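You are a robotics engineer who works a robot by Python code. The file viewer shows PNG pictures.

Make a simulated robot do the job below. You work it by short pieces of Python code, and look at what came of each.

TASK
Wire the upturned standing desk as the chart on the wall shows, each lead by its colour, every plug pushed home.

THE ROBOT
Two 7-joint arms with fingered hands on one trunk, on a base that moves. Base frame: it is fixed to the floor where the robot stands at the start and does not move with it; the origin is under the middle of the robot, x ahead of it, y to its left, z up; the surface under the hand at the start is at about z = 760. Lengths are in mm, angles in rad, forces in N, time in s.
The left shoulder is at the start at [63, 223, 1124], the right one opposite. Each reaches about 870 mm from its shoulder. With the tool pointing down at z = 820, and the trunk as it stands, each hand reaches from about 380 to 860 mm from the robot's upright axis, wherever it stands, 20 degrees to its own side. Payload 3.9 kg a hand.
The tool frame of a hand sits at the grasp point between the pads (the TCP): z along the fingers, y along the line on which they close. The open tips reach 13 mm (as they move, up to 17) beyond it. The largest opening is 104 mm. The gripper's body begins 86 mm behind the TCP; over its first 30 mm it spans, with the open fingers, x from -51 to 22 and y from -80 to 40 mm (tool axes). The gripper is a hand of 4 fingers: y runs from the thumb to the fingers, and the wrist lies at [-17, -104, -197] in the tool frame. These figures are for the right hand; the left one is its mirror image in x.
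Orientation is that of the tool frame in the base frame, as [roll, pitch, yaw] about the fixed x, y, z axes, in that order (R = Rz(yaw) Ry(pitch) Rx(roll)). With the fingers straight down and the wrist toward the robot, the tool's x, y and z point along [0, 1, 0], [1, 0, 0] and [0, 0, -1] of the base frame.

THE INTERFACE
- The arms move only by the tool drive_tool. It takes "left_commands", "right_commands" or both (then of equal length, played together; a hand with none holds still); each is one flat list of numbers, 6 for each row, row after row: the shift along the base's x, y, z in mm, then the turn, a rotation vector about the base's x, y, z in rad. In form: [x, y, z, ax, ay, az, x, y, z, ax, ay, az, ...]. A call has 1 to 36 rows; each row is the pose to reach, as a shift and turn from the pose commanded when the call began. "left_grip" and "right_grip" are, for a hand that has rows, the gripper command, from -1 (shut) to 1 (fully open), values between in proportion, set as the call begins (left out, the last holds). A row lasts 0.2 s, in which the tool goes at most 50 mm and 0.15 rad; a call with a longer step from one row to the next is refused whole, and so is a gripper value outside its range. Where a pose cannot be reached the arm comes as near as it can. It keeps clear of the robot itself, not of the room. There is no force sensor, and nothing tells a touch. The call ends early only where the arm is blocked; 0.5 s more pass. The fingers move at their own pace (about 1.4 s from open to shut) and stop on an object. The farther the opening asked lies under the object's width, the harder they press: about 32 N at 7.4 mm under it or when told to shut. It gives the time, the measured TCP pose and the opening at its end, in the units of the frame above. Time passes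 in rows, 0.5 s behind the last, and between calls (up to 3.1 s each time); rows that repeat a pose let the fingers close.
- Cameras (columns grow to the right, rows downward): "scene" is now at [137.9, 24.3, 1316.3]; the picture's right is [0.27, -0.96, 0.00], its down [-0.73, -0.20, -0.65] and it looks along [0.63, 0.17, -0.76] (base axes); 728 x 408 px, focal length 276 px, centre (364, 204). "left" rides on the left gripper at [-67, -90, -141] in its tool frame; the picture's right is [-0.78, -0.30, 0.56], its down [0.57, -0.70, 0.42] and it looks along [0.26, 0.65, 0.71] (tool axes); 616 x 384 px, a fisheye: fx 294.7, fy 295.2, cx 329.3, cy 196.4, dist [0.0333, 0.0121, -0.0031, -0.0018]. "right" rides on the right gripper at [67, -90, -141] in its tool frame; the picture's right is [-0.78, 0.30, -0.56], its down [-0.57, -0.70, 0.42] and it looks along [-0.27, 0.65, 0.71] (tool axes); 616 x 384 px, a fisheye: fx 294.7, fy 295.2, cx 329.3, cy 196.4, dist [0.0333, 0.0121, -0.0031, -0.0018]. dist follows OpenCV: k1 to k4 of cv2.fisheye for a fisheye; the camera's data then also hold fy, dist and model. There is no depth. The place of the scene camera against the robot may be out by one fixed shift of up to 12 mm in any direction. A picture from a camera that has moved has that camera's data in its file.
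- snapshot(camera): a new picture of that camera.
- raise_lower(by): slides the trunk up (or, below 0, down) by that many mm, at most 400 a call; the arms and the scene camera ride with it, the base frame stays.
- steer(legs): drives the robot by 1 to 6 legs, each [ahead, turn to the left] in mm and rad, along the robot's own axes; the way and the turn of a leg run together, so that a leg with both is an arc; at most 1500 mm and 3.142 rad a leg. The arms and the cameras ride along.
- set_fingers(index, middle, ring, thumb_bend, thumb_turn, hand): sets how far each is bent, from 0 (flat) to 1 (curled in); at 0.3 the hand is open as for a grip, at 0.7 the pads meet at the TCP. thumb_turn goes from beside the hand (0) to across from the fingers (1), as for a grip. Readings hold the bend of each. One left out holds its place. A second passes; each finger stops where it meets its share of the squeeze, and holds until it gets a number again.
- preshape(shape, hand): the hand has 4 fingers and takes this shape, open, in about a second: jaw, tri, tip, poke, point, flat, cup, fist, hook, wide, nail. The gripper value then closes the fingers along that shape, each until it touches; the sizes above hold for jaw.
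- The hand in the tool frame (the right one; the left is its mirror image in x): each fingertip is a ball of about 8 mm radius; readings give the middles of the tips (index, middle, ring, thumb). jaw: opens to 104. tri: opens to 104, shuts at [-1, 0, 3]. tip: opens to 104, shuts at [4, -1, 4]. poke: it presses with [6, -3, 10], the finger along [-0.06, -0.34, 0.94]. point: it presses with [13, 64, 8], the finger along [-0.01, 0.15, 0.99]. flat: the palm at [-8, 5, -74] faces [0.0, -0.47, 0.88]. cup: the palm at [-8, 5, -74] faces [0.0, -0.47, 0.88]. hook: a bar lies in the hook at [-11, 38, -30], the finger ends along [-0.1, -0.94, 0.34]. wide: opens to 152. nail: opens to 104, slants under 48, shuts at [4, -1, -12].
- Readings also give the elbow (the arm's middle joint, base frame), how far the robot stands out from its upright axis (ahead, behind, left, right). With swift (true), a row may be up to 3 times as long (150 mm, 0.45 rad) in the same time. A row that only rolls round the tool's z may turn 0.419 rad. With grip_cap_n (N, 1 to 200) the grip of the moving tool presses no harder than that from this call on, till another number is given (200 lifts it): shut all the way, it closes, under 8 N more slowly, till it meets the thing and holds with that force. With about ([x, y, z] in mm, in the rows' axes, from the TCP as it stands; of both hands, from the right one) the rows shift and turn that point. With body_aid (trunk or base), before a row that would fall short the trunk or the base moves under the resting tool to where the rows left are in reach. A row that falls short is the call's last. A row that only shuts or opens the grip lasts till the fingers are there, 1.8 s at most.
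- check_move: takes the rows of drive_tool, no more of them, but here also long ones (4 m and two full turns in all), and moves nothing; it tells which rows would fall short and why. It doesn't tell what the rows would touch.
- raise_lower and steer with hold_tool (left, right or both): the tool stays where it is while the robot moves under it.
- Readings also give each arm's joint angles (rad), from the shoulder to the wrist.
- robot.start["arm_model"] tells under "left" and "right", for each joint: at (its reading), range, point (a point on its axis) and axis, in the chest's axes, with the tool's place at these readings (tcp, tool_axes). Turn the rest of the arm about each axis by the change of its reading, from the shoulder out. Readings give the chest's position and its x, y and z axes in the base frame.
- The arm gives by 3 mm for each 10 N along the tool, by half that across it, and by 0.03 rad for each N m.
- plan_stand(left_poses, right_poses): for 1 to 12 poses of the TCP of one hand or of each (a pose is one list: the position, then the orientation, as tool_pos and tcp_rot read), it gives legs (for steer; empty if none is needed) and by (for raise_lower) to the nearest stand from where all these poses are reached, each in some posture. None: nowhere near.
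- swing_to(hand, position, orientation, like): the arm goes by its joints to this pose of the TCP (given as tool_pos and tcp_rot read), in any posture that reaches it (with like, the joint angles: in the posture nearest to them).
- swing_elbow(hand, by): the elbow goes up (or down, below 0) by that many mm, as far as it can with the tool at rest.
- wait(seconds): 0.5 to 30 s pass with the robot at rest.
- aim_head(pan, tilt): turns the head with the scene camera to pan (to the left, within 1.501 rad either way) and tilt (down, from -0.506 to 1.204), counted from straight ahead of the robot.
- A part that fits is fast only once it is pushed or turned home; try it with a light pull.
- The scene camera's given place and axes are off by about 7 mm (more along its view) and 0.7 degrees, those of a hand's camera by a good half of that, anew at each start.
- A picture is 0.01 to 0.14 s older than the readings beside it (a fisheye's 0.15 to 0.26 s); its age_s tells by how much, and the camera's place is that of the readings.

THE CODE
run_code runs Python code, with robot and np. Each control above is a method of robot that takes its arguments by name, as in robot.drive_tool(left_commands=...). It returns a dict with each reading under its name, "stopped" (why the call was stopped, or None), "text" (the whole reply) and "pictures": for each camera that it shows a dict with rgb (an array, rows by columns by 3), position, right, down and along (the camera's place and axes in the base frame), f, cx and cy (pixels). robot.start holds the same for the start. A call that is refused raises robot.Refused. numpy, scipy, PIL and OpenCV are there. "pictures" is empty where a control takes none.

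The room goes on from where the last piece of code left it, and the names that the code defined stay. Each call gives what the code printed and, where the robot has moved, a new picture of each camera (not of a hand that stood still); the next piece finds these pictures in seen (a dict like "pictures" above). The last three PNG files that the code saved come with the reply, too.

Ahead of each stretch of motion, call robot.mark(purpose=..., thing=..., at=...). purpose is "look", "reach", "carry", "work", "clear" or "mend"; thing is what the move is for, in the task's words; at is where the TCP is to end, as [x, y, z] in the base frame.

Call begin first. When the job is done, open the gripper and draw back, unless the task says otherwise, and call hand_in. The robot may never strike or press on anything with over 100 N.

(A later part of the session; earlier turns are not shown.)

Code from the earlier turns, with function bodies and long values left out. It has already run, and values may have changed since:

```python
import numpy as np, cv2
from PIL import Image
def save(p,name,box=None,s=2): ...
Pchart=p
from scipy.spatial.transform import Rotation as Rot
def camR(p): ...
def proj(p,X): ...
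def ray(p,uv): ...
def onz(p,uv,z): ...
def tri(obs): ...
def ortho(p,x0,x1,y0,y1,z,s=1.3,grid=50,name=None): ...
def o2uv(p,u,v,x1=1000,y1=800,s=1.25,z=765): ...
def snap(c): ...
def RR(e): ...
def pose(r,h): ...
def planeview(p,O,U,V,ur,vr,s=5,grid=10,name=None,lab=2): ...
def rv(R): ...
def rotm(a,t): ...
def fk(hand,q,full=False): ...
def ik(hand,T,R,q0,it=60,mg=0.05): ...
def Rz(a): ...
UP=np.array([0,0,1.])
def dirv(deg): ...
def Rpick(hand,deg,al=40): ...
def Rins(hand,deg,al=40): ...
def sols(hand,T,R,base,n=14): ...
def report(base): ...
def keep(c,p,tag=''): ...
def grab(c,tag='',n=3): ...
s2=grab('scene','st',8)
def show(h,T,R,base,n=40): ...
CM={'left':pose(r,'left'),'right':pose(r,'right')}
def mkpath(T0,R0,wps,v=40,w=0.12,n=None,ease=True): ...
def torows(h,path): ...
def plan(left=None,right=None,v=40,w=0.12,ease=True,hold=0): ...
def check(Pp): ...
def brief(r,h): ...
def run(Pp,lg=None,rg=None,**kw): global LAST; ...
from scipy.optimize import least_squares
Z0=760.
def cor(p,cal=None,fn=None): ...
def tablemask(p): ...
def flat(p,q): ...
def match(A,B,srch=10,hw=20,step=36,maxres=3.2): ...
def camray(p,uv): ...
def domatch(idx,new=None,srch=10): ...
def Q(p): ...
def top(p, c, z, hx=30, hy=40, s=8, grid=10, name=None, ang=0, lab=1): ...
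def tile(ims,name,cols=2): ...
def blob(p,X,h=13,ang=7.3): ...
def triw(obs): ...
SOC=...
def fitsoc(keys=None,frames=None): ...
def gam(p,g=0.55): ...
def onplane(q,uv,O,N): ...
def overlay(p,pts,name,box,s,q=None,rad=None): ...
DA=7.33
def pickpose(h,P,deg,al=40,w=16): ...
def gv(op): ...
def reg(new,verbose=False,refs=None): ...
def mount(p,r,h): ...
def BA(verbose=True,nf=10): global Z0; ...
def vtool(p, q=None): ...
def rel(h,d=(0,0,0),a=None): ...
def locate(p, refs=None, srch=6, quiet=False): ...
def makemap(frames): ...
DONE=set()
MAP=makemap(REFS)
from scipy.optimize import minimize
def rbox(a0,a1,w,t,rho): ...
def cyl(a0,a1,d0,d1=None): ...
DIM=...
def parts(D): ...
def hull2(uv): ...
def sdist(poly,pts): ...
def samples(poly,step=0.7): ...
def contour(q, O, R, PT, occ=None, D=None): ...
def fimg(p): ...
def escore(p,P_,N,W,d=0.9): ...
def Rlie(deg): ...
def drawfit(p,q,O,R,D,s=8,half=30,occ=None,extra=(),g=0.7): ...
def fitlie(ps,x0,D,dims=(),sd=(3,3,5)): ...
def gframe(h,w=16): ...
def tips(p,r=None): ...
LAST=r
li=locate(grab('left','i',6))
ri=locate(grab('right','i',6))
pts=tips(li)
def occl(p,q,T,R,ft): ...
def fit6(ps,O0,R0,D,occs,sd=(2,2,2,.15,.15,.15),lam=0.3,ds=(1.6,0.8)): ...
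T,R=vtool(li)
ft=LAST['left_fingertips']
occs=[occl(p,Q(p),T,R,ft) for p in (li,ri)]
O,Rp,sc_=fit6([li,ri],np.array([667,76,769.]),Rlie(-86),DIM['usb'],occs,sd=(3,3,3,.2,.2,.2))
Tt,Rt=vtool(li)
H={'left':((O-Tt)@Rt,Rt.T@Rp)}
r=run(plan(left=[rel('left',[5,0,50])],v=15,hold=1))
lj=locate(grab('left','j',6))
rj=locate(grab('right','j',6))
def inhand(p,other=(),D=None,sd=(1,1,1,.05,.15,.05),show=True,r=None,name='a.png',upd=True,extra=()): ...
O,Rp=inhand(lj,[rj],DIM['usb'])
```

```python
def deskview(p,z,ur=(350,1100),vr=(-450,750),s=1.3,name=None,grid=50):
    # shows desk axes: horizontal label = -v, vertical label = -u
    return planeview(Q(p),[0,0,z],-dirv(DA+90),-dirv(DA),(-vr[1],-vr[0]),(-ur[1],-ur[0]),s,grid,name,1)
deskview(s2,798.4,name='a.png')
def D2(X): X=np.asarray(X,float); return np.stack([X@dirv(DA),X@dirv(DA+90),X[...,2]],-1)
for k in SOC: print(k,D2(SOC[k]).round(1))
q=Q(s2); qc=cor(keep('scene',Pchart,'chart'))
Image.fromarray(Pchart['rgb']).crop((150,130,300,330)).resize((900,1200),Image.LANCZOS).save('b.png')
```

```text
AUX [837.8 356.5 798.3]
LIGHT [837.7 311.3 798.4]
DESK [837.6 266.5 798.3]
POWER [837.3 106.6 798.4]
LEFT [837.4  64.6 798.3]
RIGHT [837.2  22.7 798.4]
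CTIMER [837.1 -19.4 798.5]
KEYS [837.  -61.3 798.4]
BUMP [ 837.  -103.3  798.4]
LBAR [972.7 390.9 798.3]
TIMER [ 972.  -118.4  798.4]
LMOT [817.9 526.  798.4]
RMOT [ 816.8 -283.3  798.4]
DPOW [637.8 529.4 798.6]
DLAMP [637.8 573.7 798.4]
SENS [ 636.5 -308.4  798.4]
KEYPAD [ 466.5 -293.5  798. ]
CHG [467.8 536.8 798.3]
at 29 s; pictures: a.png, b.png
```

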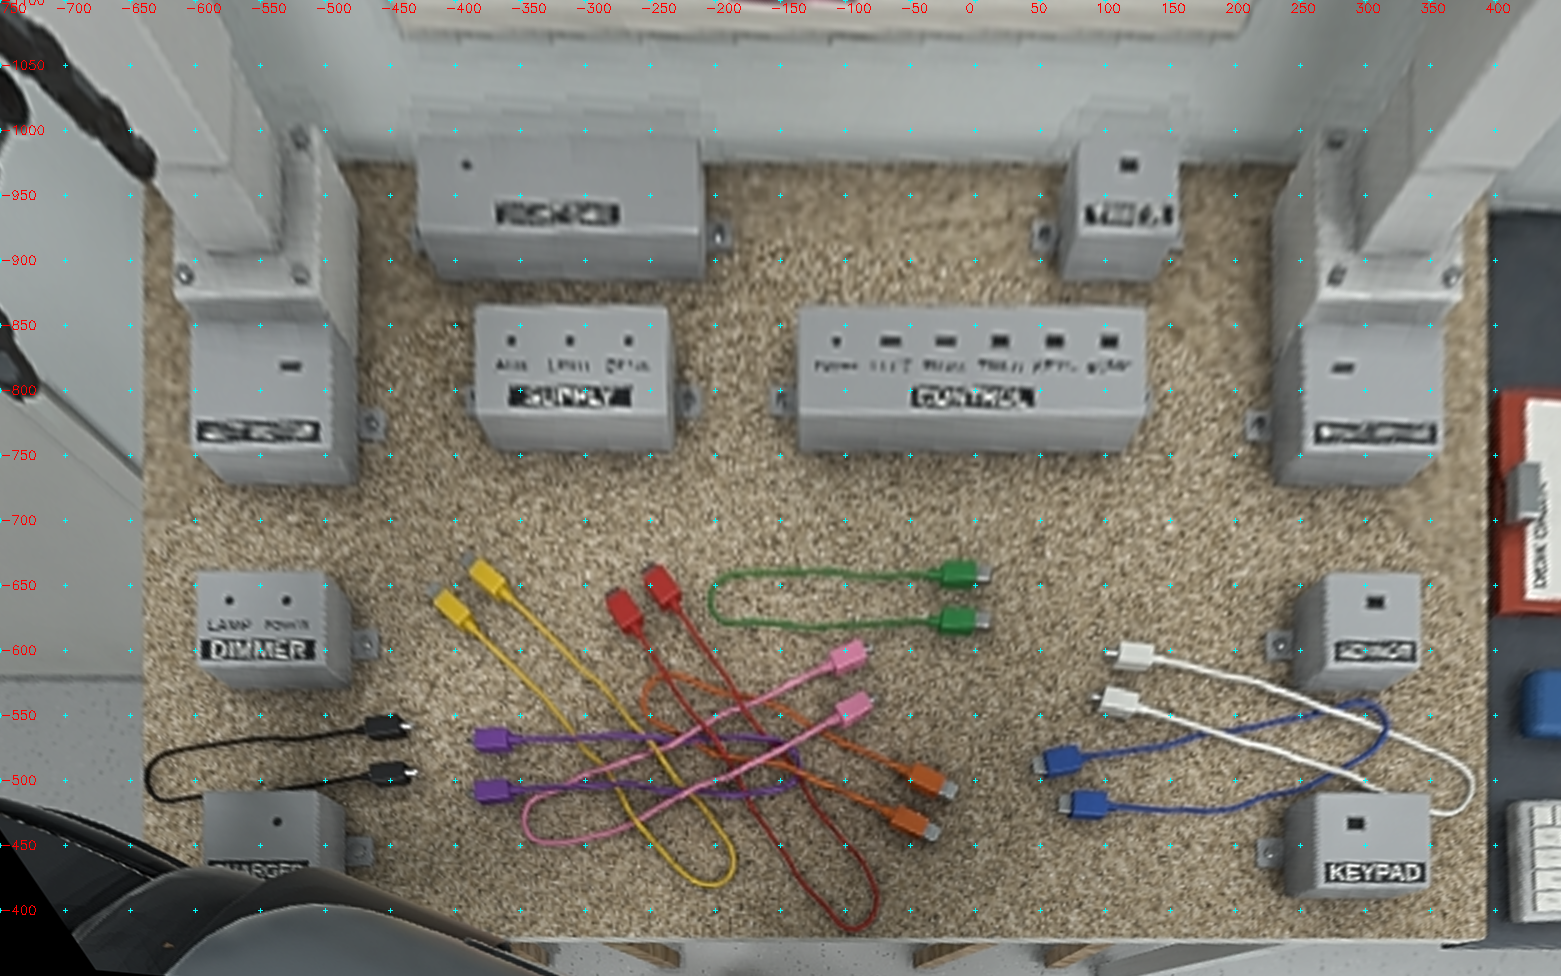

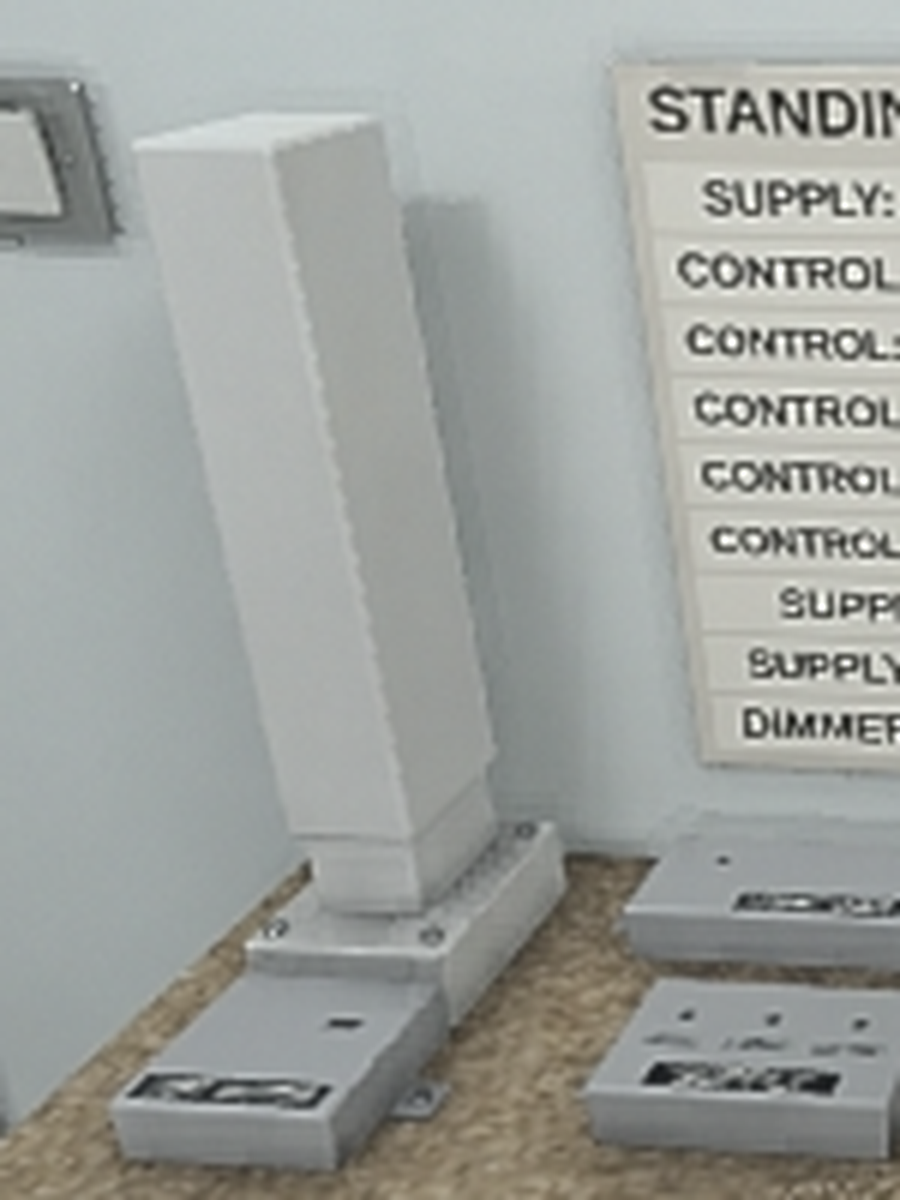

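```python
BOX={'desk':(395,1015,-430,680,700,762.2),'wall':(1015,1100,-2000,2000,0,2000),'CONTROL':(783,863,-131,136,762,798.4),'SUPPLY':(783,863,236,386,762,798.4),'LBAR':(922,995,211,431,762,798.4),'TIMER':(922,995,-158,-78,762,798.4),
'LMOT':(757,857,496,606,762,798.4),'RMOT':(757,857,-363,-253,762,798.4),'DIMMER':(588,660,496,603,762,798.4),'SENSOR':(588,660,-343,-268,762,798.4),'KEYPAD':(418,490,-350,-258,762,798.4),'CHG':(418,490,505,597,762,798.4),
'baseL':(857,985,496,606,762,813),'baseR':(857,985,-363,-253,762,813),'colL':(878,965,518,586,762,1210),'colR':(878,965,-343,-275,762,1210)}
HS={'cam':([-70,-100,-152],24),'camarm':([-35,-88,-155],14),'wrist':([17,-104,-197],58),'flange':([17,-62,-140],36),'palm':([10,-25,-108],30),'palm2':([30,15,-88],20),'palm3':([-5,20,-88],20),'idxMCP':([-12,32,-78],12),'idxPIP':([-11,36,-35],10),'idxDIP':([-10,27,-9],9),'thMCP':([-5,-38,-51],14),'thIP':([-7,-28,-18],10),'ringPIP':([34,22,-40],10),'ringDIP':([32,-7,-42],9),'midPIP':([11,28,-32],10)}
def clear(h,path,lim=15):
    res={}
    for n,(T,R) in enumerate(path):
        for k,(c,rad) in HS.items():
            c=np.array(c,float)*[1 if h=='left' else -1,1,1]; X=D2(T+R@c)
            B=dict(BOX); B.update({'plug '+s:(D2(SOC[s])[0]-7,D2(SOC[s])[0]+7,D2(SOC[s])[1]-10,D2(SOC[s])[1]+10,798,838) for s in DONE})
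            for b,(u0,u1,v0,v1,z0,z1) in B.items():
                d=np.linalg.norm(np.maximum(0,np.maximum([u0,v0,z0]-X,X-[u1,v1,z1])))-rad
                if d<lim and d<res.get((k,b),(99,0))[0]: res[k,b]=(round(d,1),n)
    print('clear',h,sorted([(float(v[0]),k,v[1]) for k,v in res.items()])[:8])
def Rplug(hdeg): hh=dirv(hdeg); a=-UP; t=-hh; return np.array([a,np.cross(t,a),t]).T
def inspose(h,k,gap,D,hdeg=None,off=(0,0,0)):
    Rp=Rplug(DA if hdeg is None else hdeg); O=SOC[k]+UP*(D['l']+gap)+off; R=Rp@H[h][1].T; return O-R@H[h][0],R
def mid(A,B,f,z=None):
    T=A[0]+f*(B[0]-A[0]); 
    if z is not None: T=np.r_[T[:2],z]
    return T,Rot.from_rotvec(f*rv(B[1]@A[1].T)).as_matrix()@A[1]
tg=inspose('left','TIMER',10,DIM['usb']); print(tg)
Pp=plan(left=[mid(CM['left'],tg,0.3,875),mid(CM['left'],tg,0.8,880),tg],v=30,w=0.12,hold=1); print(len(Pp['left']))
clear('left',Pp['left']+[inspose('left','TIMER',-12,DIM['usb'])],30); c=check(Pp)
```

```text
(array([979.25,   1.31, 843.43]), array([[ 0.61,  0.22,  0.76],
       [ 0.19, -0.97,  0.14],
       [ 0.77,  0.06, -0.64]]))
20
clear left [(13.6, ('idxDIP', 'TIMER'), 20), (17.4, ('thIP', 'TIMER'), 20), (29.1, ('idxPIP', 'TIMER'), 20)]
every row is in reach
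left fingertips at the last pose, as now bent (base frame): [[977.0, -10.0, 837.0], [941.0, 2.0, 887.0], [948.0, 7.0, 905.0], [973.0, 17.0, 835.0]]
at 29 s; pictures: scene
```

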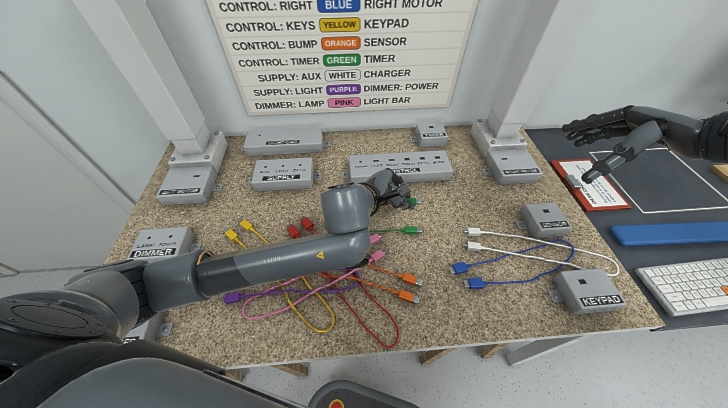

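```python
r=run(Pp)
lk=locate(grab('left','k',6)); rk=locate(grab('right','k',6))
SD={'usb':(13,9.5),'flat':(15.6,5.7),'barrel':(6.6,6.6)}
def mouth(k,typ):
    a,b=SD[typ]; t=np.linspace(0,2*np.pi,40)
    if typ=='barrel': return [SOC[k]+a/2*(np.cos(x)*dirv(DA+90)+np.sin(x)*dirv(DA)) for x in t]
    return [SOC[k]+(a/2*np.cos(x)*dirv(DA+90)+b/2*np.sin(x)*dirv(DA))/max(abs(np.cos(x)),abs(np.sin(x))) for x in t]
def status(O,Rp,k,D,hdeg=None):
    tip=O+Rp[:,0]*D['l']; e=D2(tip)-D2(SOC[k]); a=rv(Rp@Rplug(DA if hdeg is None else hdeg).T)
    print('tip - socket (u,v,z)',e,'tilt about (u,v,z) deg',np.degrees(D2(a)))
O,Rp=inhand(lk,[rk],DIM['usb'],extra=mouth('TIMER','usb')); status(O,Rp,'TIMER',DIM['usb'])
```

```text
["left joints allow a turn about the tool's z of: [0.0, 0.0]"]
left pos [978.3   0.6 843.7] err [-0.95 -0.71  0.27] rot err mrad [1. 1. 3.] open 12.6 idx [-9.   8.4  0.6] thumb [ -7.  -17.8   3.9] elbow [532.4, 272.4, 1055.1] q [1.337, 0.202, -1.703, 0.482, 0.719, -0.194, 0.136] chest z 1123.7
locate left 19 + 0 med px 0.17 fn [-0.33 -2.14  0.98  0.2   0.94 -0.97] sd [0.24 0.25 0.2  1.06 1.47 1.  ]
locate right 204 + 6 med px 0.03 fn [ 1.52  1.4   0.91 -1.09 -1.17  1.24] sd [0.17 0.13 0.13 0.28 0.38 0.16]
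score 44.7 moved in hand [ 0.32 -0.01 -0.06] [ 0.54 -1.53 -0.21] pads [array([-16.6 ,  14.53,   5.37]), array([-14.45, -11.84,   4.34])]
tip - socket (u,v,z) [-0.52 -2.5  10.47] tilt about (u,v,z) deg [ 0.15  1.71 -0.41]
at 34 s; pictures: scene, left, a.png
```

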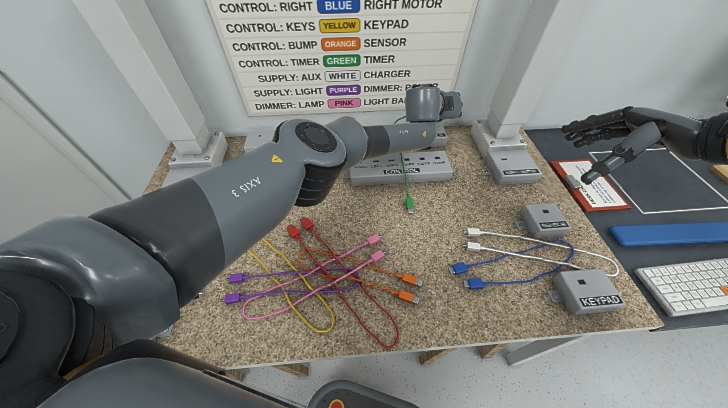

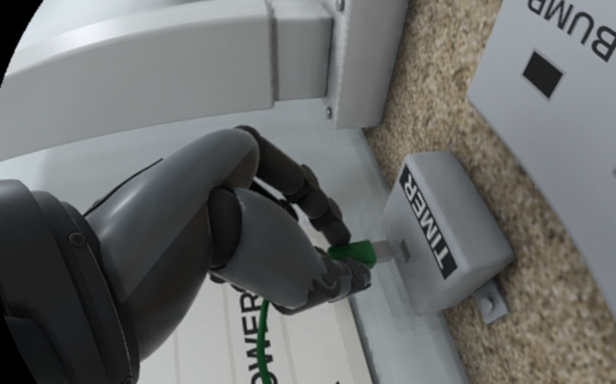

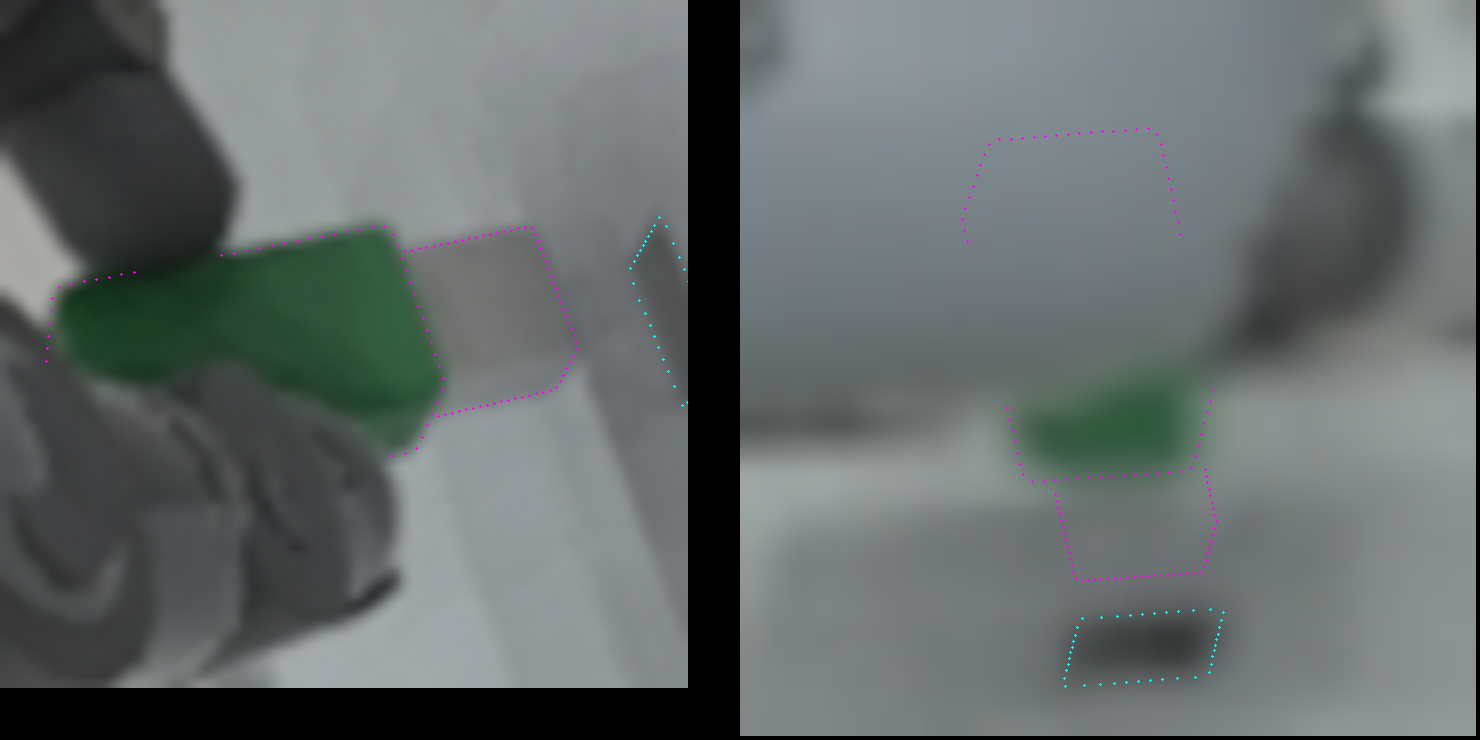

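```python
TYP={k:'barrel' for k in ('AUX','LIGHT','DESK','POWER','LBAR','DPOW','DLAMP','CHG')}; TYP.update({k:'flat' for k in ('LEFT','RIGHT','LMOT','RMOT')}); TYP.update({k:'usb' for k in ('CTIMER','KEYS','BUMP','TIMER','SENS','KEYPAD')})
for k in SOC: SOC[k][2]=798.38
def mouthobs(p,k,q=None,hide=None,rngpx=5):
    q=q or Q(p)
    if (SOC[k]-q['position'])@q['along']<15: return None
    uv=proj(q,np.array(mouth(k,TYP[k]))); c=proj(q,SOC[k]); Hh,Ww=p['rgb'].shape[:2]
    if uv.min()<6 or uv[:,0].max()>Ww-7 or uv[:,1].max()>Hh-7: return None
    poly=hull2(uv); x0,y0=np.maximum(uv.min(0)-rngpx-3,0).astype(int); x1,y1=np.minimum(uv.max(0)+rngpx+4,[Ww,Hh]).astype(int)
    g=p['rgb'][y0:y1,x0:x1].mean(2); pts=np.stack(np.meshgrid(np.arange(x0,x1),np.arange(y0,y1)),-1).reshape(-1,2).astype(float); g=g.ravel()
    ok=np.ones(len(g),bool) if hide is None else ~hide(pts)
    ok&=sdist(poly,pts)<rngpx
    if ok.sum()<25 or (ok&(sdist(poly,pts)<0)).sum()<0.3*(sdist(poly,pts)<0).sum(): return None
    pts=pts[ok]; g=g[ok]
    def f(x,full=False):
        m=1/(1+np.exp(np.clip(sdist(poly,pts-x)/0.42,-30,30))); A=np.c_[np.ones(len(g)),m,pts-c]
        co=np.linalg.lstsq(A,g,rcond=None)[0]; e=g-A@co
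        return (co,e) if full else (e**2).mean()+(1e3 if co[1]>0 else 0)
    st=[np.array([a,b],float) for a in range(-rngpx+1,rngpx,2) for b in range(-rngpx+1,rngpx,2)]; x=min(st,key=f)
    x=minimize(f,x,method='Nelder-Mead',options=dict(initial_simplex=np.r_[[x],x+np.eye(2)*.7],xatol=.02,fatol=1e-3)).x; co,e=f(x,True)
    if co[1]>-15 or e.std()>0.13*-co[1] or co[0]<45: return None
    return c+x
def hider(p,O=None,Rp=None,D=None):
    q=Q(p); hs=[]
    if O is not None: hs=[hull2(proj(q,O+pt@Rp.T)) for pt in parts(D)]
    return lambda pts:np.any([sdist(h_,pts)<1.5 for h_ in hs],0) if hs else np.zeros(len(pts),bool)
def locate(p,D=None,quiet=False,srch=6):
    sc=np.array([1,1,1,1e-3,1e-3,1e-3]); h=p['cam']
    for it in range(2):
        q=Q(p); F=flat(p,q); m=match(F,MAP,srch if it==0 else 3,14,16,3.2)
        hide=None
        if D is not None: T,R=vtool(p); hide=hider(p,T+R@H[h][0],R@H[h][1],D)
        obs=[(k,mouthobs(p,k,q,hide,7 if it==0 and D is not None else 4)) for k in SOC if k not in DONE and 70<np.linalg.norm(SOC[k]-q['position'])<520]
        obs=[(k,uv) for k,uv in obs if uv is not None and np.linalg.norm(uv-proj(q,SOC[k]))<(8 if it==0 else 1.5)]
        if len(m): uv=proj(q,np.c_[m[:,:2],np.full(len(m),Z0)]); X=np.c_[m[:,2:4],np.full(len(m),Z0)]
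        else: uv=np.zeros((0,2)); X=np.zeros((0,3))
        w=np.r_[np.full(len(X),1/0.3),np.full(len(obs),1/0.15)]
        if obs: uv=np.r_[uv,[u for _,u in obs]]; X=np.r_[X,[SOC[k] for k,_ in obs]]
        def f(x):
            e=(proj(cor(p,None,x*sc),X)-uv)*w[:,None]; n=np.linalg.norm(e,axis=1,keepdims=True)
            return np.r_[(e/np.sqrt(np.sqrt(1+n**2/3))).ravel(),x/[1.2,1.2,1.2,2,2,2]/p.get('loose',1)]
        s=least_squares(f,p.get('fn',np.zeros(6))/sc); p['fn']=s.x*sc
    e=np.linalg.norm(proj(Q(p),X)-uv,axis=1) if len(X) else np.zeros(1); sd=np.sqrt(np.diag(np.linalg.inv(s.jac.T@s.jac)))
    p['obs']=dict(obs)
    if not quiet: print('locate',h,len(m),'med px',np.median(e).round(2),{k:(u-proj(Q(p),SOC[k])).round(1).tolist() for k,u in obs} if D is not None else len(obs),'fn',s.x,'sd',sd[:3])
    return p
locate(lk,DIM['usb']); 
def drawfit(p,q,O,R,D,s=8,half=30,occ=None,extra=(),g=0.7):
    c=proj(q,O+(2 if len(extra) else -5)*R[:,0]); box=np.array([c[0]-half,c[1]-half,c[0]+half,c[1]+half]).round().astype(int)
    a=np.array(Image.fromarray(p['rgb']).crop(tuple(box))).astype(float); lo,hi=np.percentile(a,0.5),np.percentile(a,99.7); a=(np.clip((a-lo)/(hi-lo+1),0,1)**g*255).astype(np.uint8)
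    im=np.array(Image.fromarray(a).resize((2*half*s,2*half*s),Image.BICUBIC))
    P_,N,W=contour(q,O,R,parts(D),occ)
    for u,w in zip(P_,W):
        if w>0.05: u=(u+.5-box[:2])*s; cv2.circle(im,(int(round(u[0])),int(round(u[1]))),1,(255,0,255),-1)
    for X in extra:
        u=(proj(q,X)+.5-box[:2])*s; cv2.circle(im,(int(round(u[0])),int(round(u[1]))),1,(0,255,255),-1)
    return im
O,Rp=inhand(lk,[],DIM['usb'],sd=(.6,.6,.6,.03,.1,.03),extra=mouth('TIMER','usb')); status(O,Rp,'TIMER',DIM['usb'])
```

```text
locate left 36 med px 0.18 {'BUMP': [-0.0, 0.2], 'TIMER': [-0.2, -0.2]} fn [-0.86 -2.48  1.03  1.5  -0.64  1.03] sd [0.1  0.1  0.12]
score 53.4 moved in hand [ 0.05  0.04 -0.08] [ 0.09 -0.12 -0.03] pads [array([-16.65,  14.49,   5.45]), array([-14.49, -11.88,   4.46])]
tip - socket (u,v,z) [-0.77 -2.41 10.72] tilt about (u,v,z) deg [ 0.24  1.73 -0.39]
at 34 s; pictures: a.png
```

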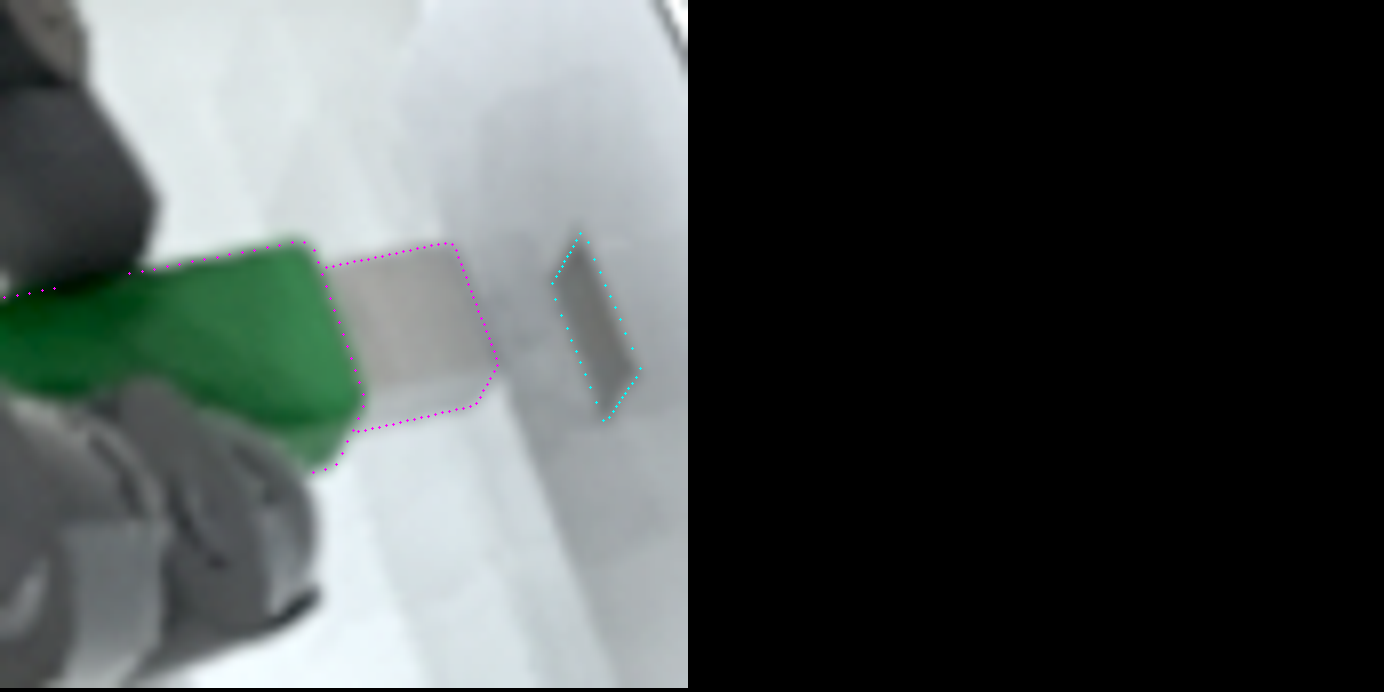

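```python
def aim(h,O,Rp,k,D,gap,hdeg=None,rot=1.0,off=(0,0,0)):
    dR=Rot.from_rotvec(rot*rv(Rplug(DA if hdeg is None else hdeg)@Rp.T)).as_matrix(); tip=O+Rp[:,0]*D['l']; T,R=CM[h]
    return SOC[k]+UP*gap+np.array(off)+dR@(T-tip),dR@R
r=run(plan(left=[aim('left',O,Rp,'TIMER',DIM['usb'],2.5,rot=0.7)],v=5,hold=1))
ll=locate(grab('left','l',6),DIM['usb']); rl=locate(grab('right','l',6))
O,Rp=inhand(ll,[],DIM['usb'],sd=(.6,.6,.6,.03,.1,.03),extra=mouth('TIMER','usb')); status(O,Rp,'TIMER',DIM['usb'])
Image.fromarray(drawfit(rl,Q(rl),O,Rp,DIM['usb'],20,16,None,mouth('TIMER','usb'))).save('b.png')
```

```text
["left joints allow a turn about the tool's z of: [0.0, 0.0]"]
left pos [978.9   3.7 836.1] err [-0.09 -0.1   0.88] rot err mrad [ 3.  1. -2.] open 12.6 idx [-9.   8.4  0.6] thumb [ -7.  -17.8   3.9] elbow [529.4, 270.4, 1045.6] q [1.299, 0.19, -1.651, 0.447, 0.579, -0.176, 0.195] chest z 1123.7
locate left 31 med px 0.21 {'BUMP': [-0.1, 0.1]} fn [-0.28 -1.63 -0.29  2.78 -2.23  0.27] sd [0.09 0.09 0.11]
locate right 341 med px 0.04 3 fn [ 1.47  0.94  0.72 -0.59 -1.21  1.11] sd [0.19 0.15 0.15]
score 52.6 moved in hand [ 0.04  0.02 -0.02] [-0.07  0.39  0.01] pads [array([-16.73,  14.47,   5.38]), array([-14.57, -11.91,   4.37])]
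tip - socket (u,v,z) [0.53 0.45 2.93] tilt about (u,v,z) deg [ 0.2   0.12 -0.27]
at 35 s; pictures: scene, left, a.png, b.png
```

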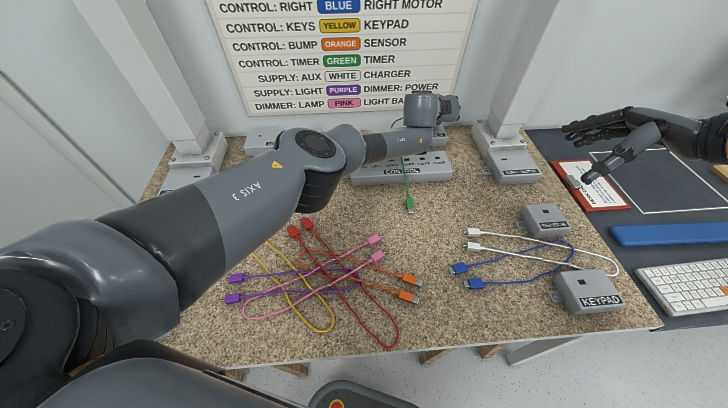

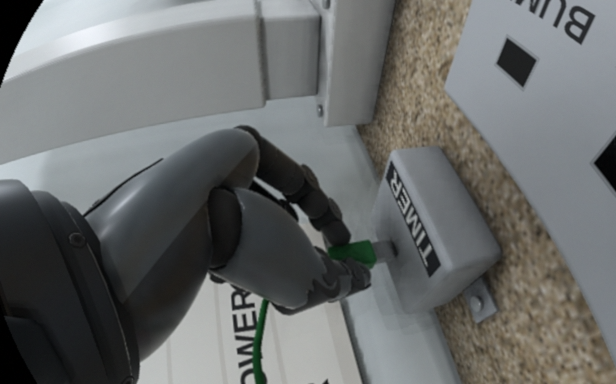

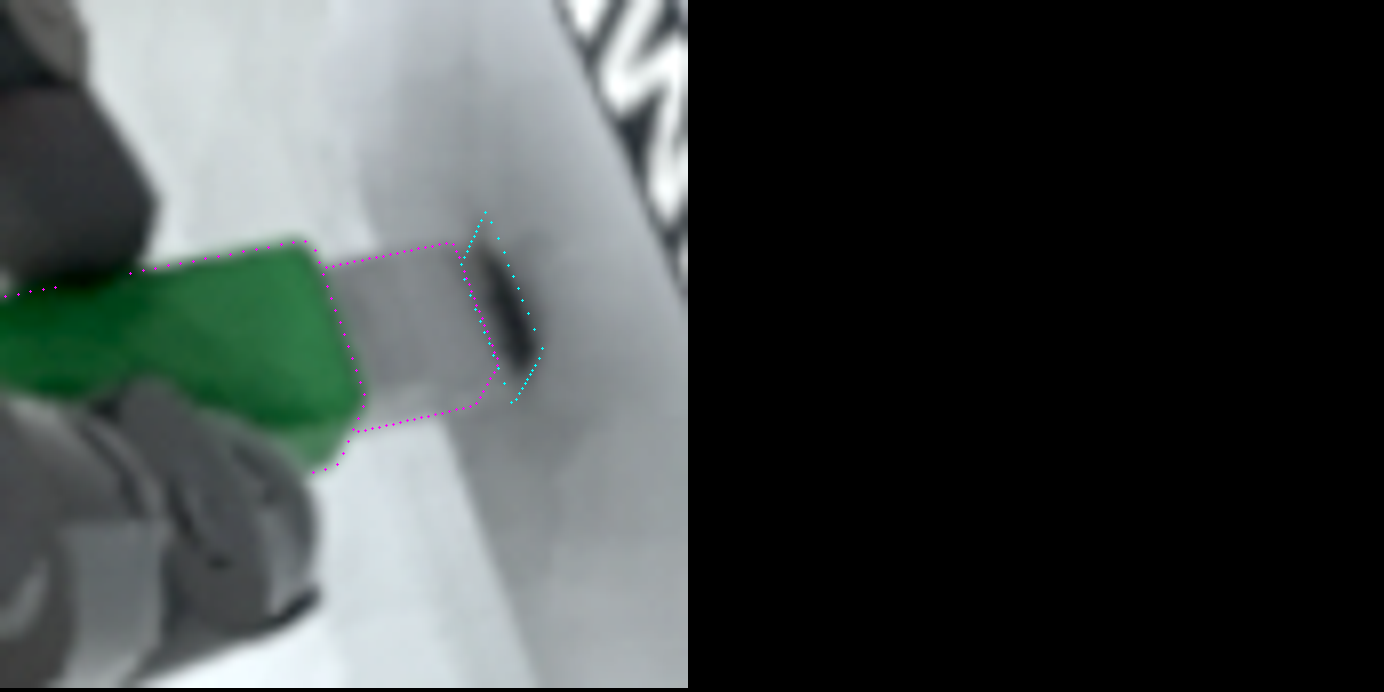

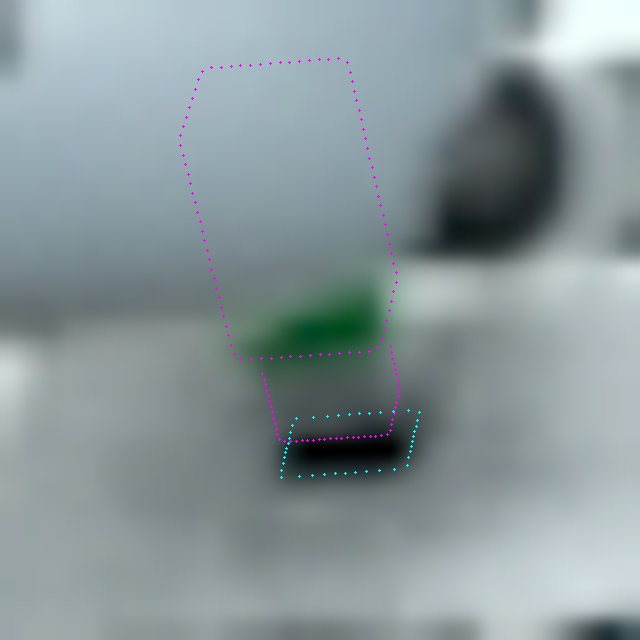

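```python
robot.mark(purpose="work",thing="green plug into TIMER",at=[979,3,821])
r=run(plan(left=[aim('left',O,Rp,'TIMER',DIM['usb'],0.5,rot=0),aim('left',O,Rp,'TIMER',DIM['usb'],-5,rot=0)],v=2.5,hold=1))
lm=locate(grab('left','m',6),DIM['usb'])
O,Rp=inhand(lm,[],DIM['usb'],sd=(.6,.6,.6,.03,.1,.03),extra=mouth('TIMER','usb'),upd=False); status(O,Rp,'TIMER',DIM['usb'])
```

```text
["left joints allow a turn about the tool's z of: [0.0, 0.0]"]
left pos [977.1   3.2 829.4] err [-1.42 -0.09  2.12] rot err mrad [ 3.  1. -2.] open 12.6 idx [-9.   8.4  0.6] thumb [ -5.2 -18.3   4.3] elbow [523.9, 262.3, 1038.7] q [1.295, 0.15, -1.676, 0.386, 0.628, -0.154, 0.166] chest z 1122.5
locate left 28 med px 0.14 {'BUMP': [-0.0, 0.1]} fn [-0.73 -1.71  1.34  1.23 -1.6   1.6 ] sd [0.07 0.09 0.1 ]
score 49.3 moved in hand [-0.89 -0.3  -0.54] [ 0.18  3.25 -0.  ] pads [array([-16.16,  14.79,   4.96]), array([-14.99, -12.32,   2.74])]
tip - socket (u,v,z) [ 0.08 -0.64 -1.89] tilt about (u,v,z) deg [ 0.21 -3.19 -0.43]
at 37 s; pictures: scene, left, a.png
```

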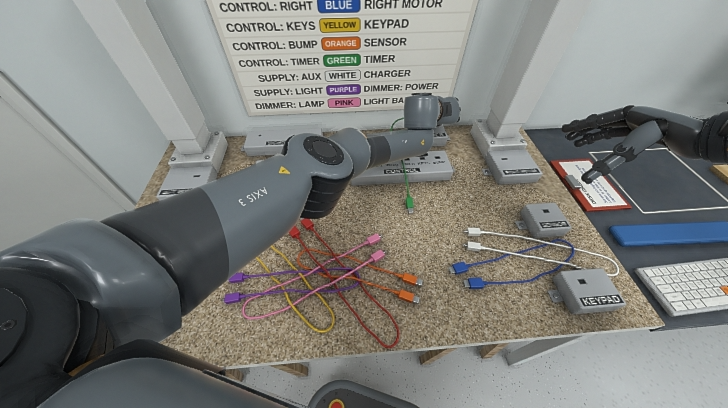

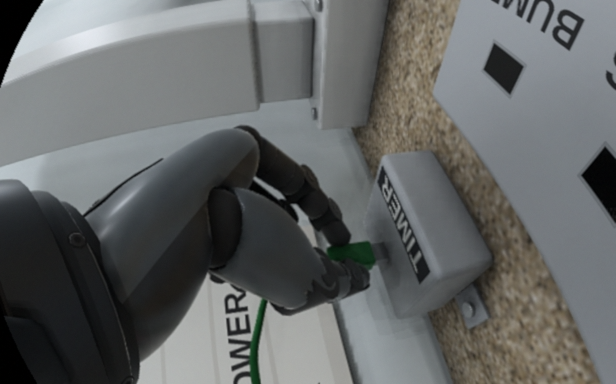

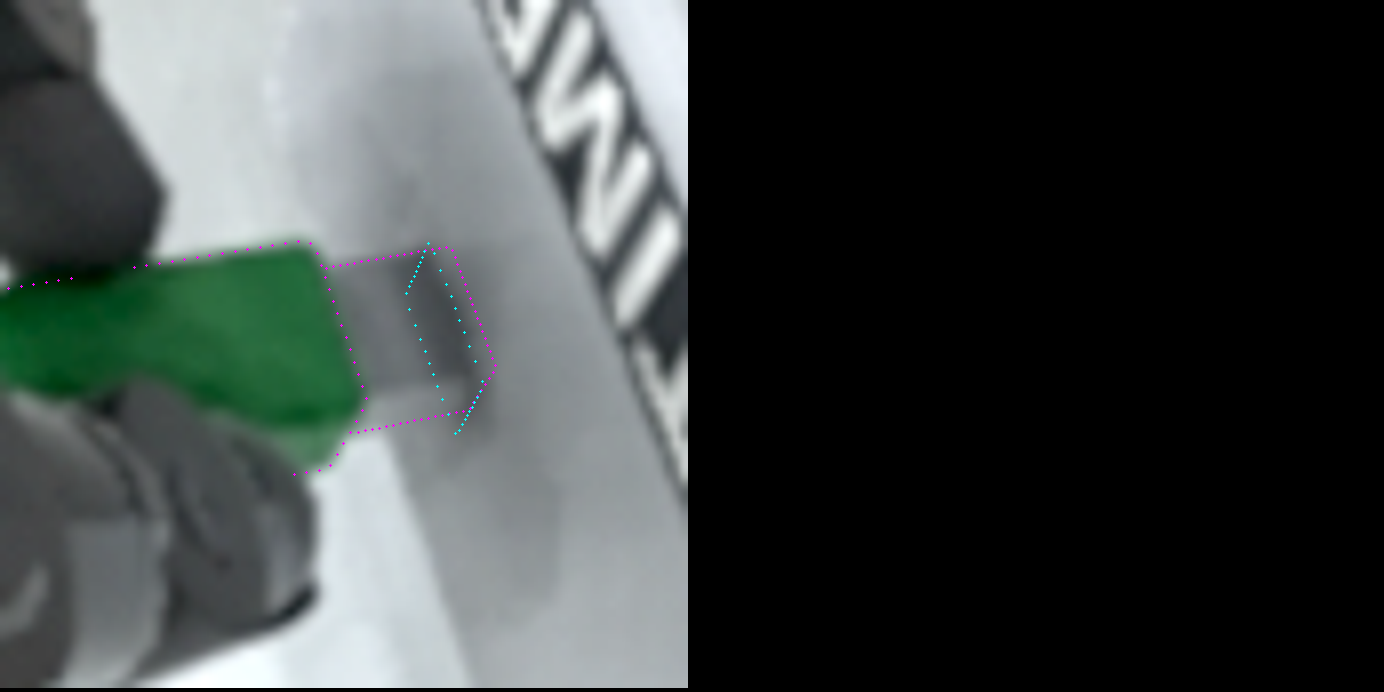

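```python
def W3(u,v,z): return u*dirv(DA)+v*dirv(DA+90)+z*UP
r=run(plan(left=[rel('left',W3(1.2,0.4,-4))],v=2,hold=1))
lm=locate(grab('left','m',6),DIM['usb'])
O,Rp=inhand(lm,[],DIM['usb'],sd=(1.5,1,1,.05,.1,.05),extra=mouth('TIMER','usb'),upd=False); status(O,Rp,'TIMER',DIM['usb'])
```

```text
["left joints allow a turn about the tool's z of: [0.0, 0.0]"]
left pos [978.7   3.9 826.5] err [-0.96  0.06  3.22] rot err mrad [ 3.  0. -3.] open 12.5 idx [-9.   8.4  0.6] thumb [ -4.7 -17.6   4.6] elbow [515.2, 248.2, 1035.4] q [1.302, 0.094, -1.756, 0.297, 0.791, -0.117, 0.086] chest z 1122.0
locate left 26 med px 0.17 {'BUMP': [-0.0, 0.1]} fn [-1.66 -2.16  1.11 -0.15 -1.32  0.33] sd [0.07 0.09 0.09]
score 48.9 moved in hand [-1.14  0.22 -0.43] [-0.04 -0.92 -0.4 ] pads [array([-15.6 ,  14.13,   6.07]), array([-14.67, -12.33,   3.05])]
tip - socket (u,v,z) [ 0.5  -0.38 -5.69] tilt about (u,v,z) deg [ 0.55  0.92 -0.29]
at 38 s; pictures: scene, left, a.png
```

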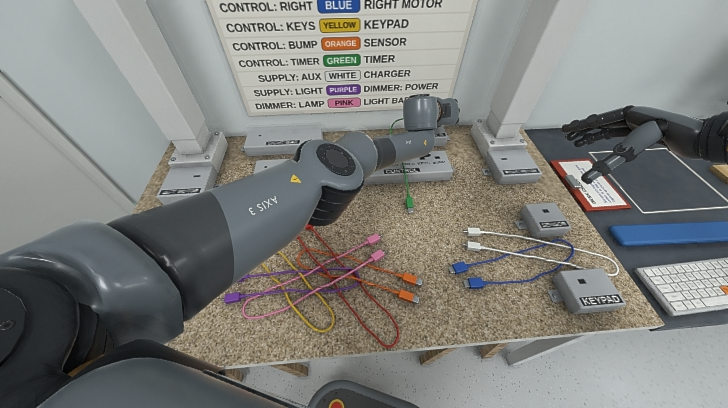

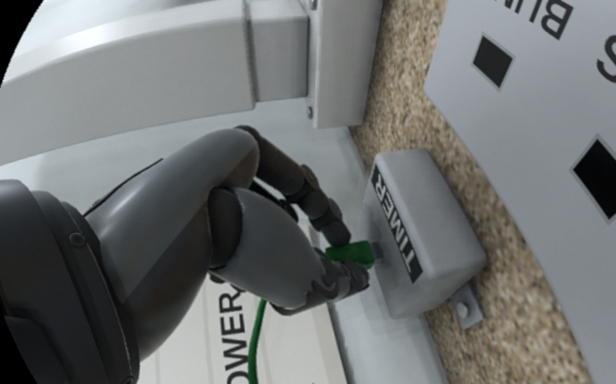

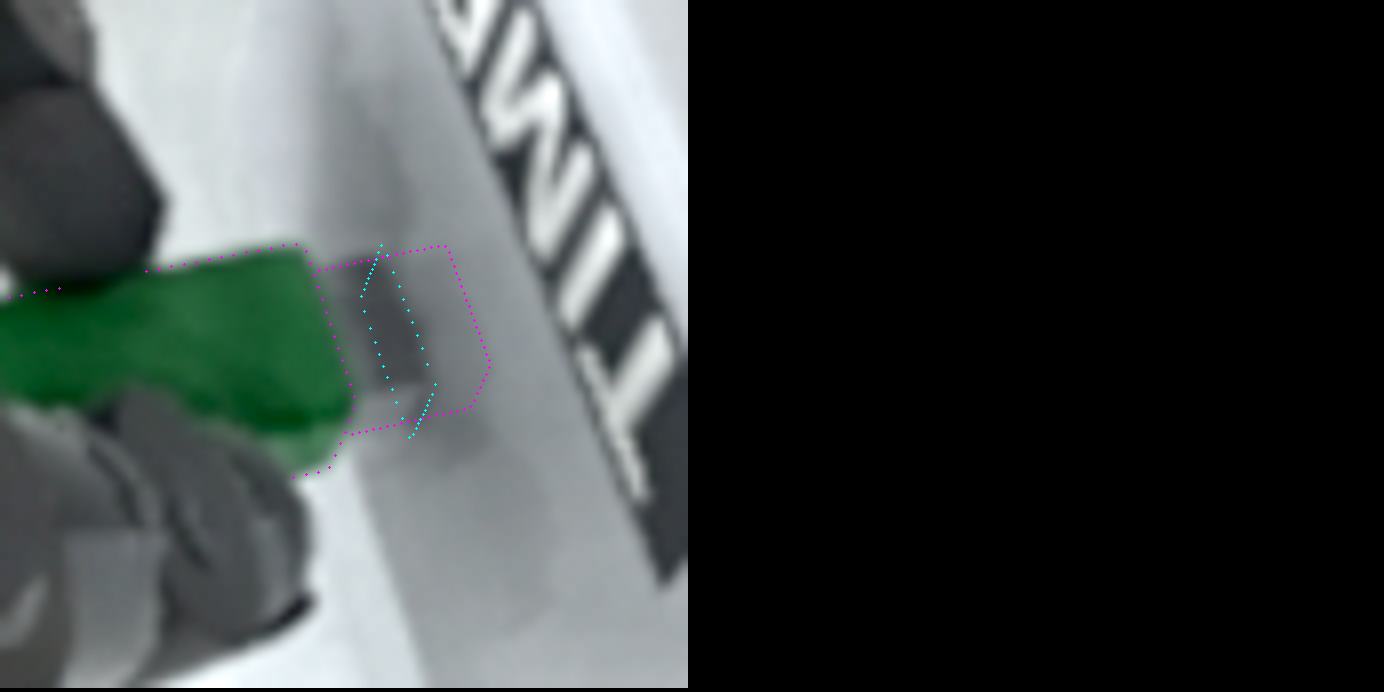

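```python
r=run(plan(left=[rel('left',W3(0.2,0.2,-8))],v=2.7,hold=1))
lm=locate(grab('left','m',6),DIM['usb'])
O,Rp=inhand(lm,[],DIM['usb'],sd=(2.5,1,1,.05,.1,.05),extra=mouth('TIMER','usb'),upd=False); status(O,Rp,'TIMER',DIM['usb'])
```

```text
["left joints allow a turn about the tool's z of: [0.0, 0.0]"]
left pos [976.9   4.6 818.6] err [-2.93  0.54  3.32] rot err mrad [-1. -1. -1.] open 11.9 idx [-9.   8.4  0.6] thumb [ -4.7 -17.6   4.6] elbow [511.2, 240.4, 1028.9] q [1.292, 0.059, -1.723, 0.25, 0.86, -0.113, -0.021] chest z 1120.1
locate left 23 med px 0.14 {'BUMP': [-0.0, 0.1]} fn [-0.5  -2.42 -0.73  1.56 -1.55 -0.36] sd [0.07 0.1  0.1 ]
score 37.1 moved in hand [-1.16  0.19  0.19] [-0.15 -3.48  0.26] pads [array([-15.17,  14.33,   6.16]), array([-14.69, -12.14,   3.07])]
tip - socket (u,v,z) [ -1.93   0.41 -11.56] tilt about (u,v,z) deg [-0.12  3.43 -0.17]
at 39 s; pictures: scene, left, a.png
```

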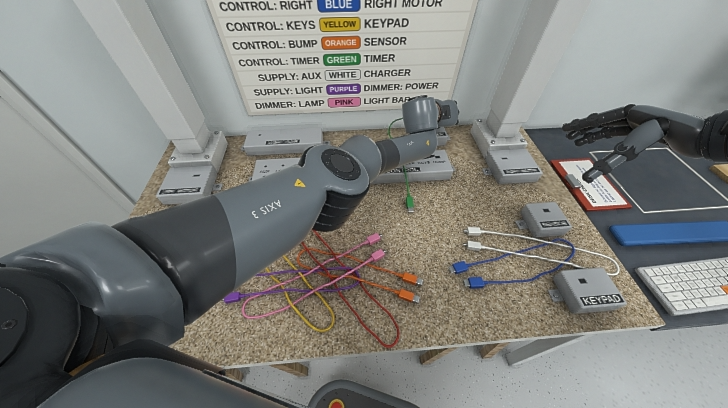

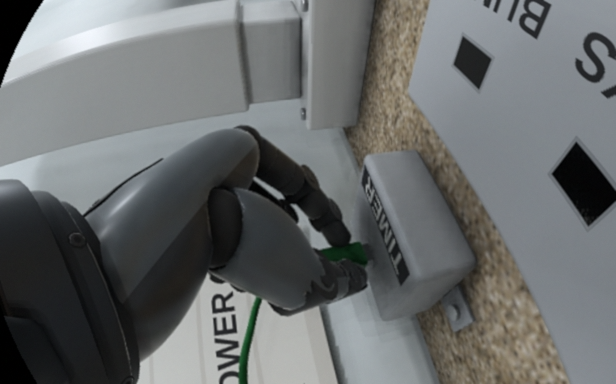

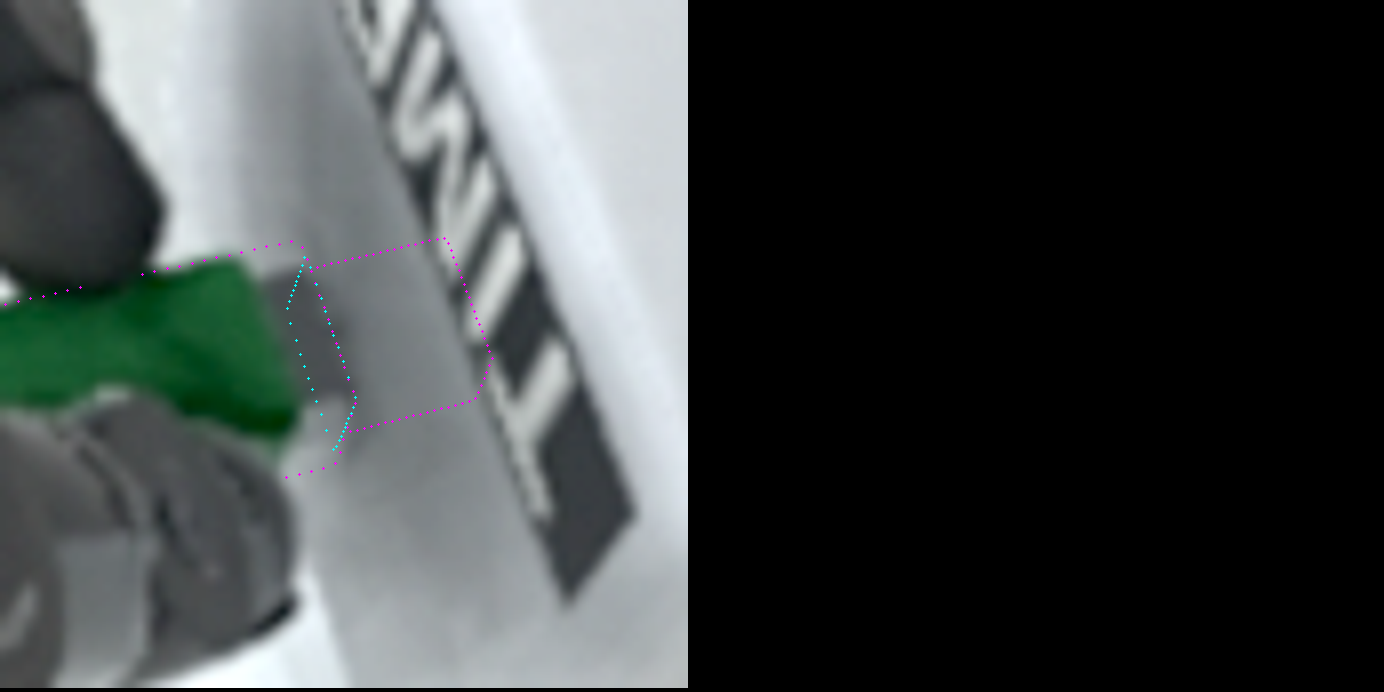

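```python
def seated(ps,k,D,hand=None,hdeg=None,show=True,r=None,name='a.png',g0=None):
    qs=[Q(p) for p in ps]; R0=Rplug(DA if hdeg is None else hdeg); body=parts(D)[0]; occs=[None]*len(ps)
    if hand is not None:
        own=[p for p in ps if p['cam']==hand][0]; T,R=vtool(own); ft=(r or LAST)[hand+'_fingertips']; occs=[occl(p,q,T,R,ft) for p,q in zip(ps,qs)]
    def un(x):
        Rp=Rot.from_rotvec(W3(x[3],x[4],x[5])/20).as_matrix()@R0; return SOC[k]+W3(x[0],x[1],0)-Rp[:,0]*x[2],Rp
    def f(x,d):
        O,Rp=un(x); s=0
        for p,q,oc in zip(ps,qs,occs):
            P_,N,W=samples(hull2(proj(q,O+body@Rp.T))); W=np.full(len(P_),W)
            for c,rr in oc or []: W=W*np.clip(np.linalg.norm(P_-c,axis=1)-rr,0,1)
            s+=escore(p,P_,N,W,d)/len(ps)
        return -s+1.0*((x[:2]/0.6)**2).sum()+0.5*((x[3:]/20/[.06,.06,.05 if D['t'] else .2])**2).sum()+3*min(x[2],0)**2
    x=min([np.array([0,0,g,0,0,0.]) for g in np.arange(0,D['l']+2,0.7)],key=lambda x:f(x,1.2))
    for d in (1.3,0.8): x=minimize(f,x,args=(d,),method='Nelder-Mead',options=dict(initial_simplex=np.r_[[x],x+np.eye(6)*.6],xatol=.02,fatol=.003,maxfev=700)).x
    O,Rp=un(x); print(k,'GAP body-box %.2f'%x[2],'offset',x[:2],'lean about u,v,z',np.degrees(x[3:]/20),'score %.0f'%-f(x,.8))
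    if hand is not None: print(' pads',[((T+R@np.array(ft[i])-O)@Rp) for i in (0,3)])
    if show:
        ims=[]
        for p,q,oc in zip(ps,qs,occs):
            hf=int(np.clip(27/np.linalg.norm(O-p['position'])*p['f'],14,50)); E=dict(D); E['l']=max(x[2],0.3); ims.append(drawfit(p,q,O,Rp,E,int(350/hf),hf,oc,mouth(k,TYP[k])))
        tile(ims,name,min(len(ims),2))
    return O,Rp,x[2]
O,Rp,gap=seated([lm],'TIMER',DIM['usb'],'left'); print(LAST['left_bend'])
```

```text
TIMER GAP body-box 5.03 offset [-0.03  0.01] lean about u,v,z [-1.54  0.08  0.99] score 61
 pads [array([-10.34,  14.15,   6.73]), array([-10.33, -12.26,   3.14])]
[0.71, 1.0, 1.0, 0.67, 0.98]
at 39 s; pictures: a.png
```

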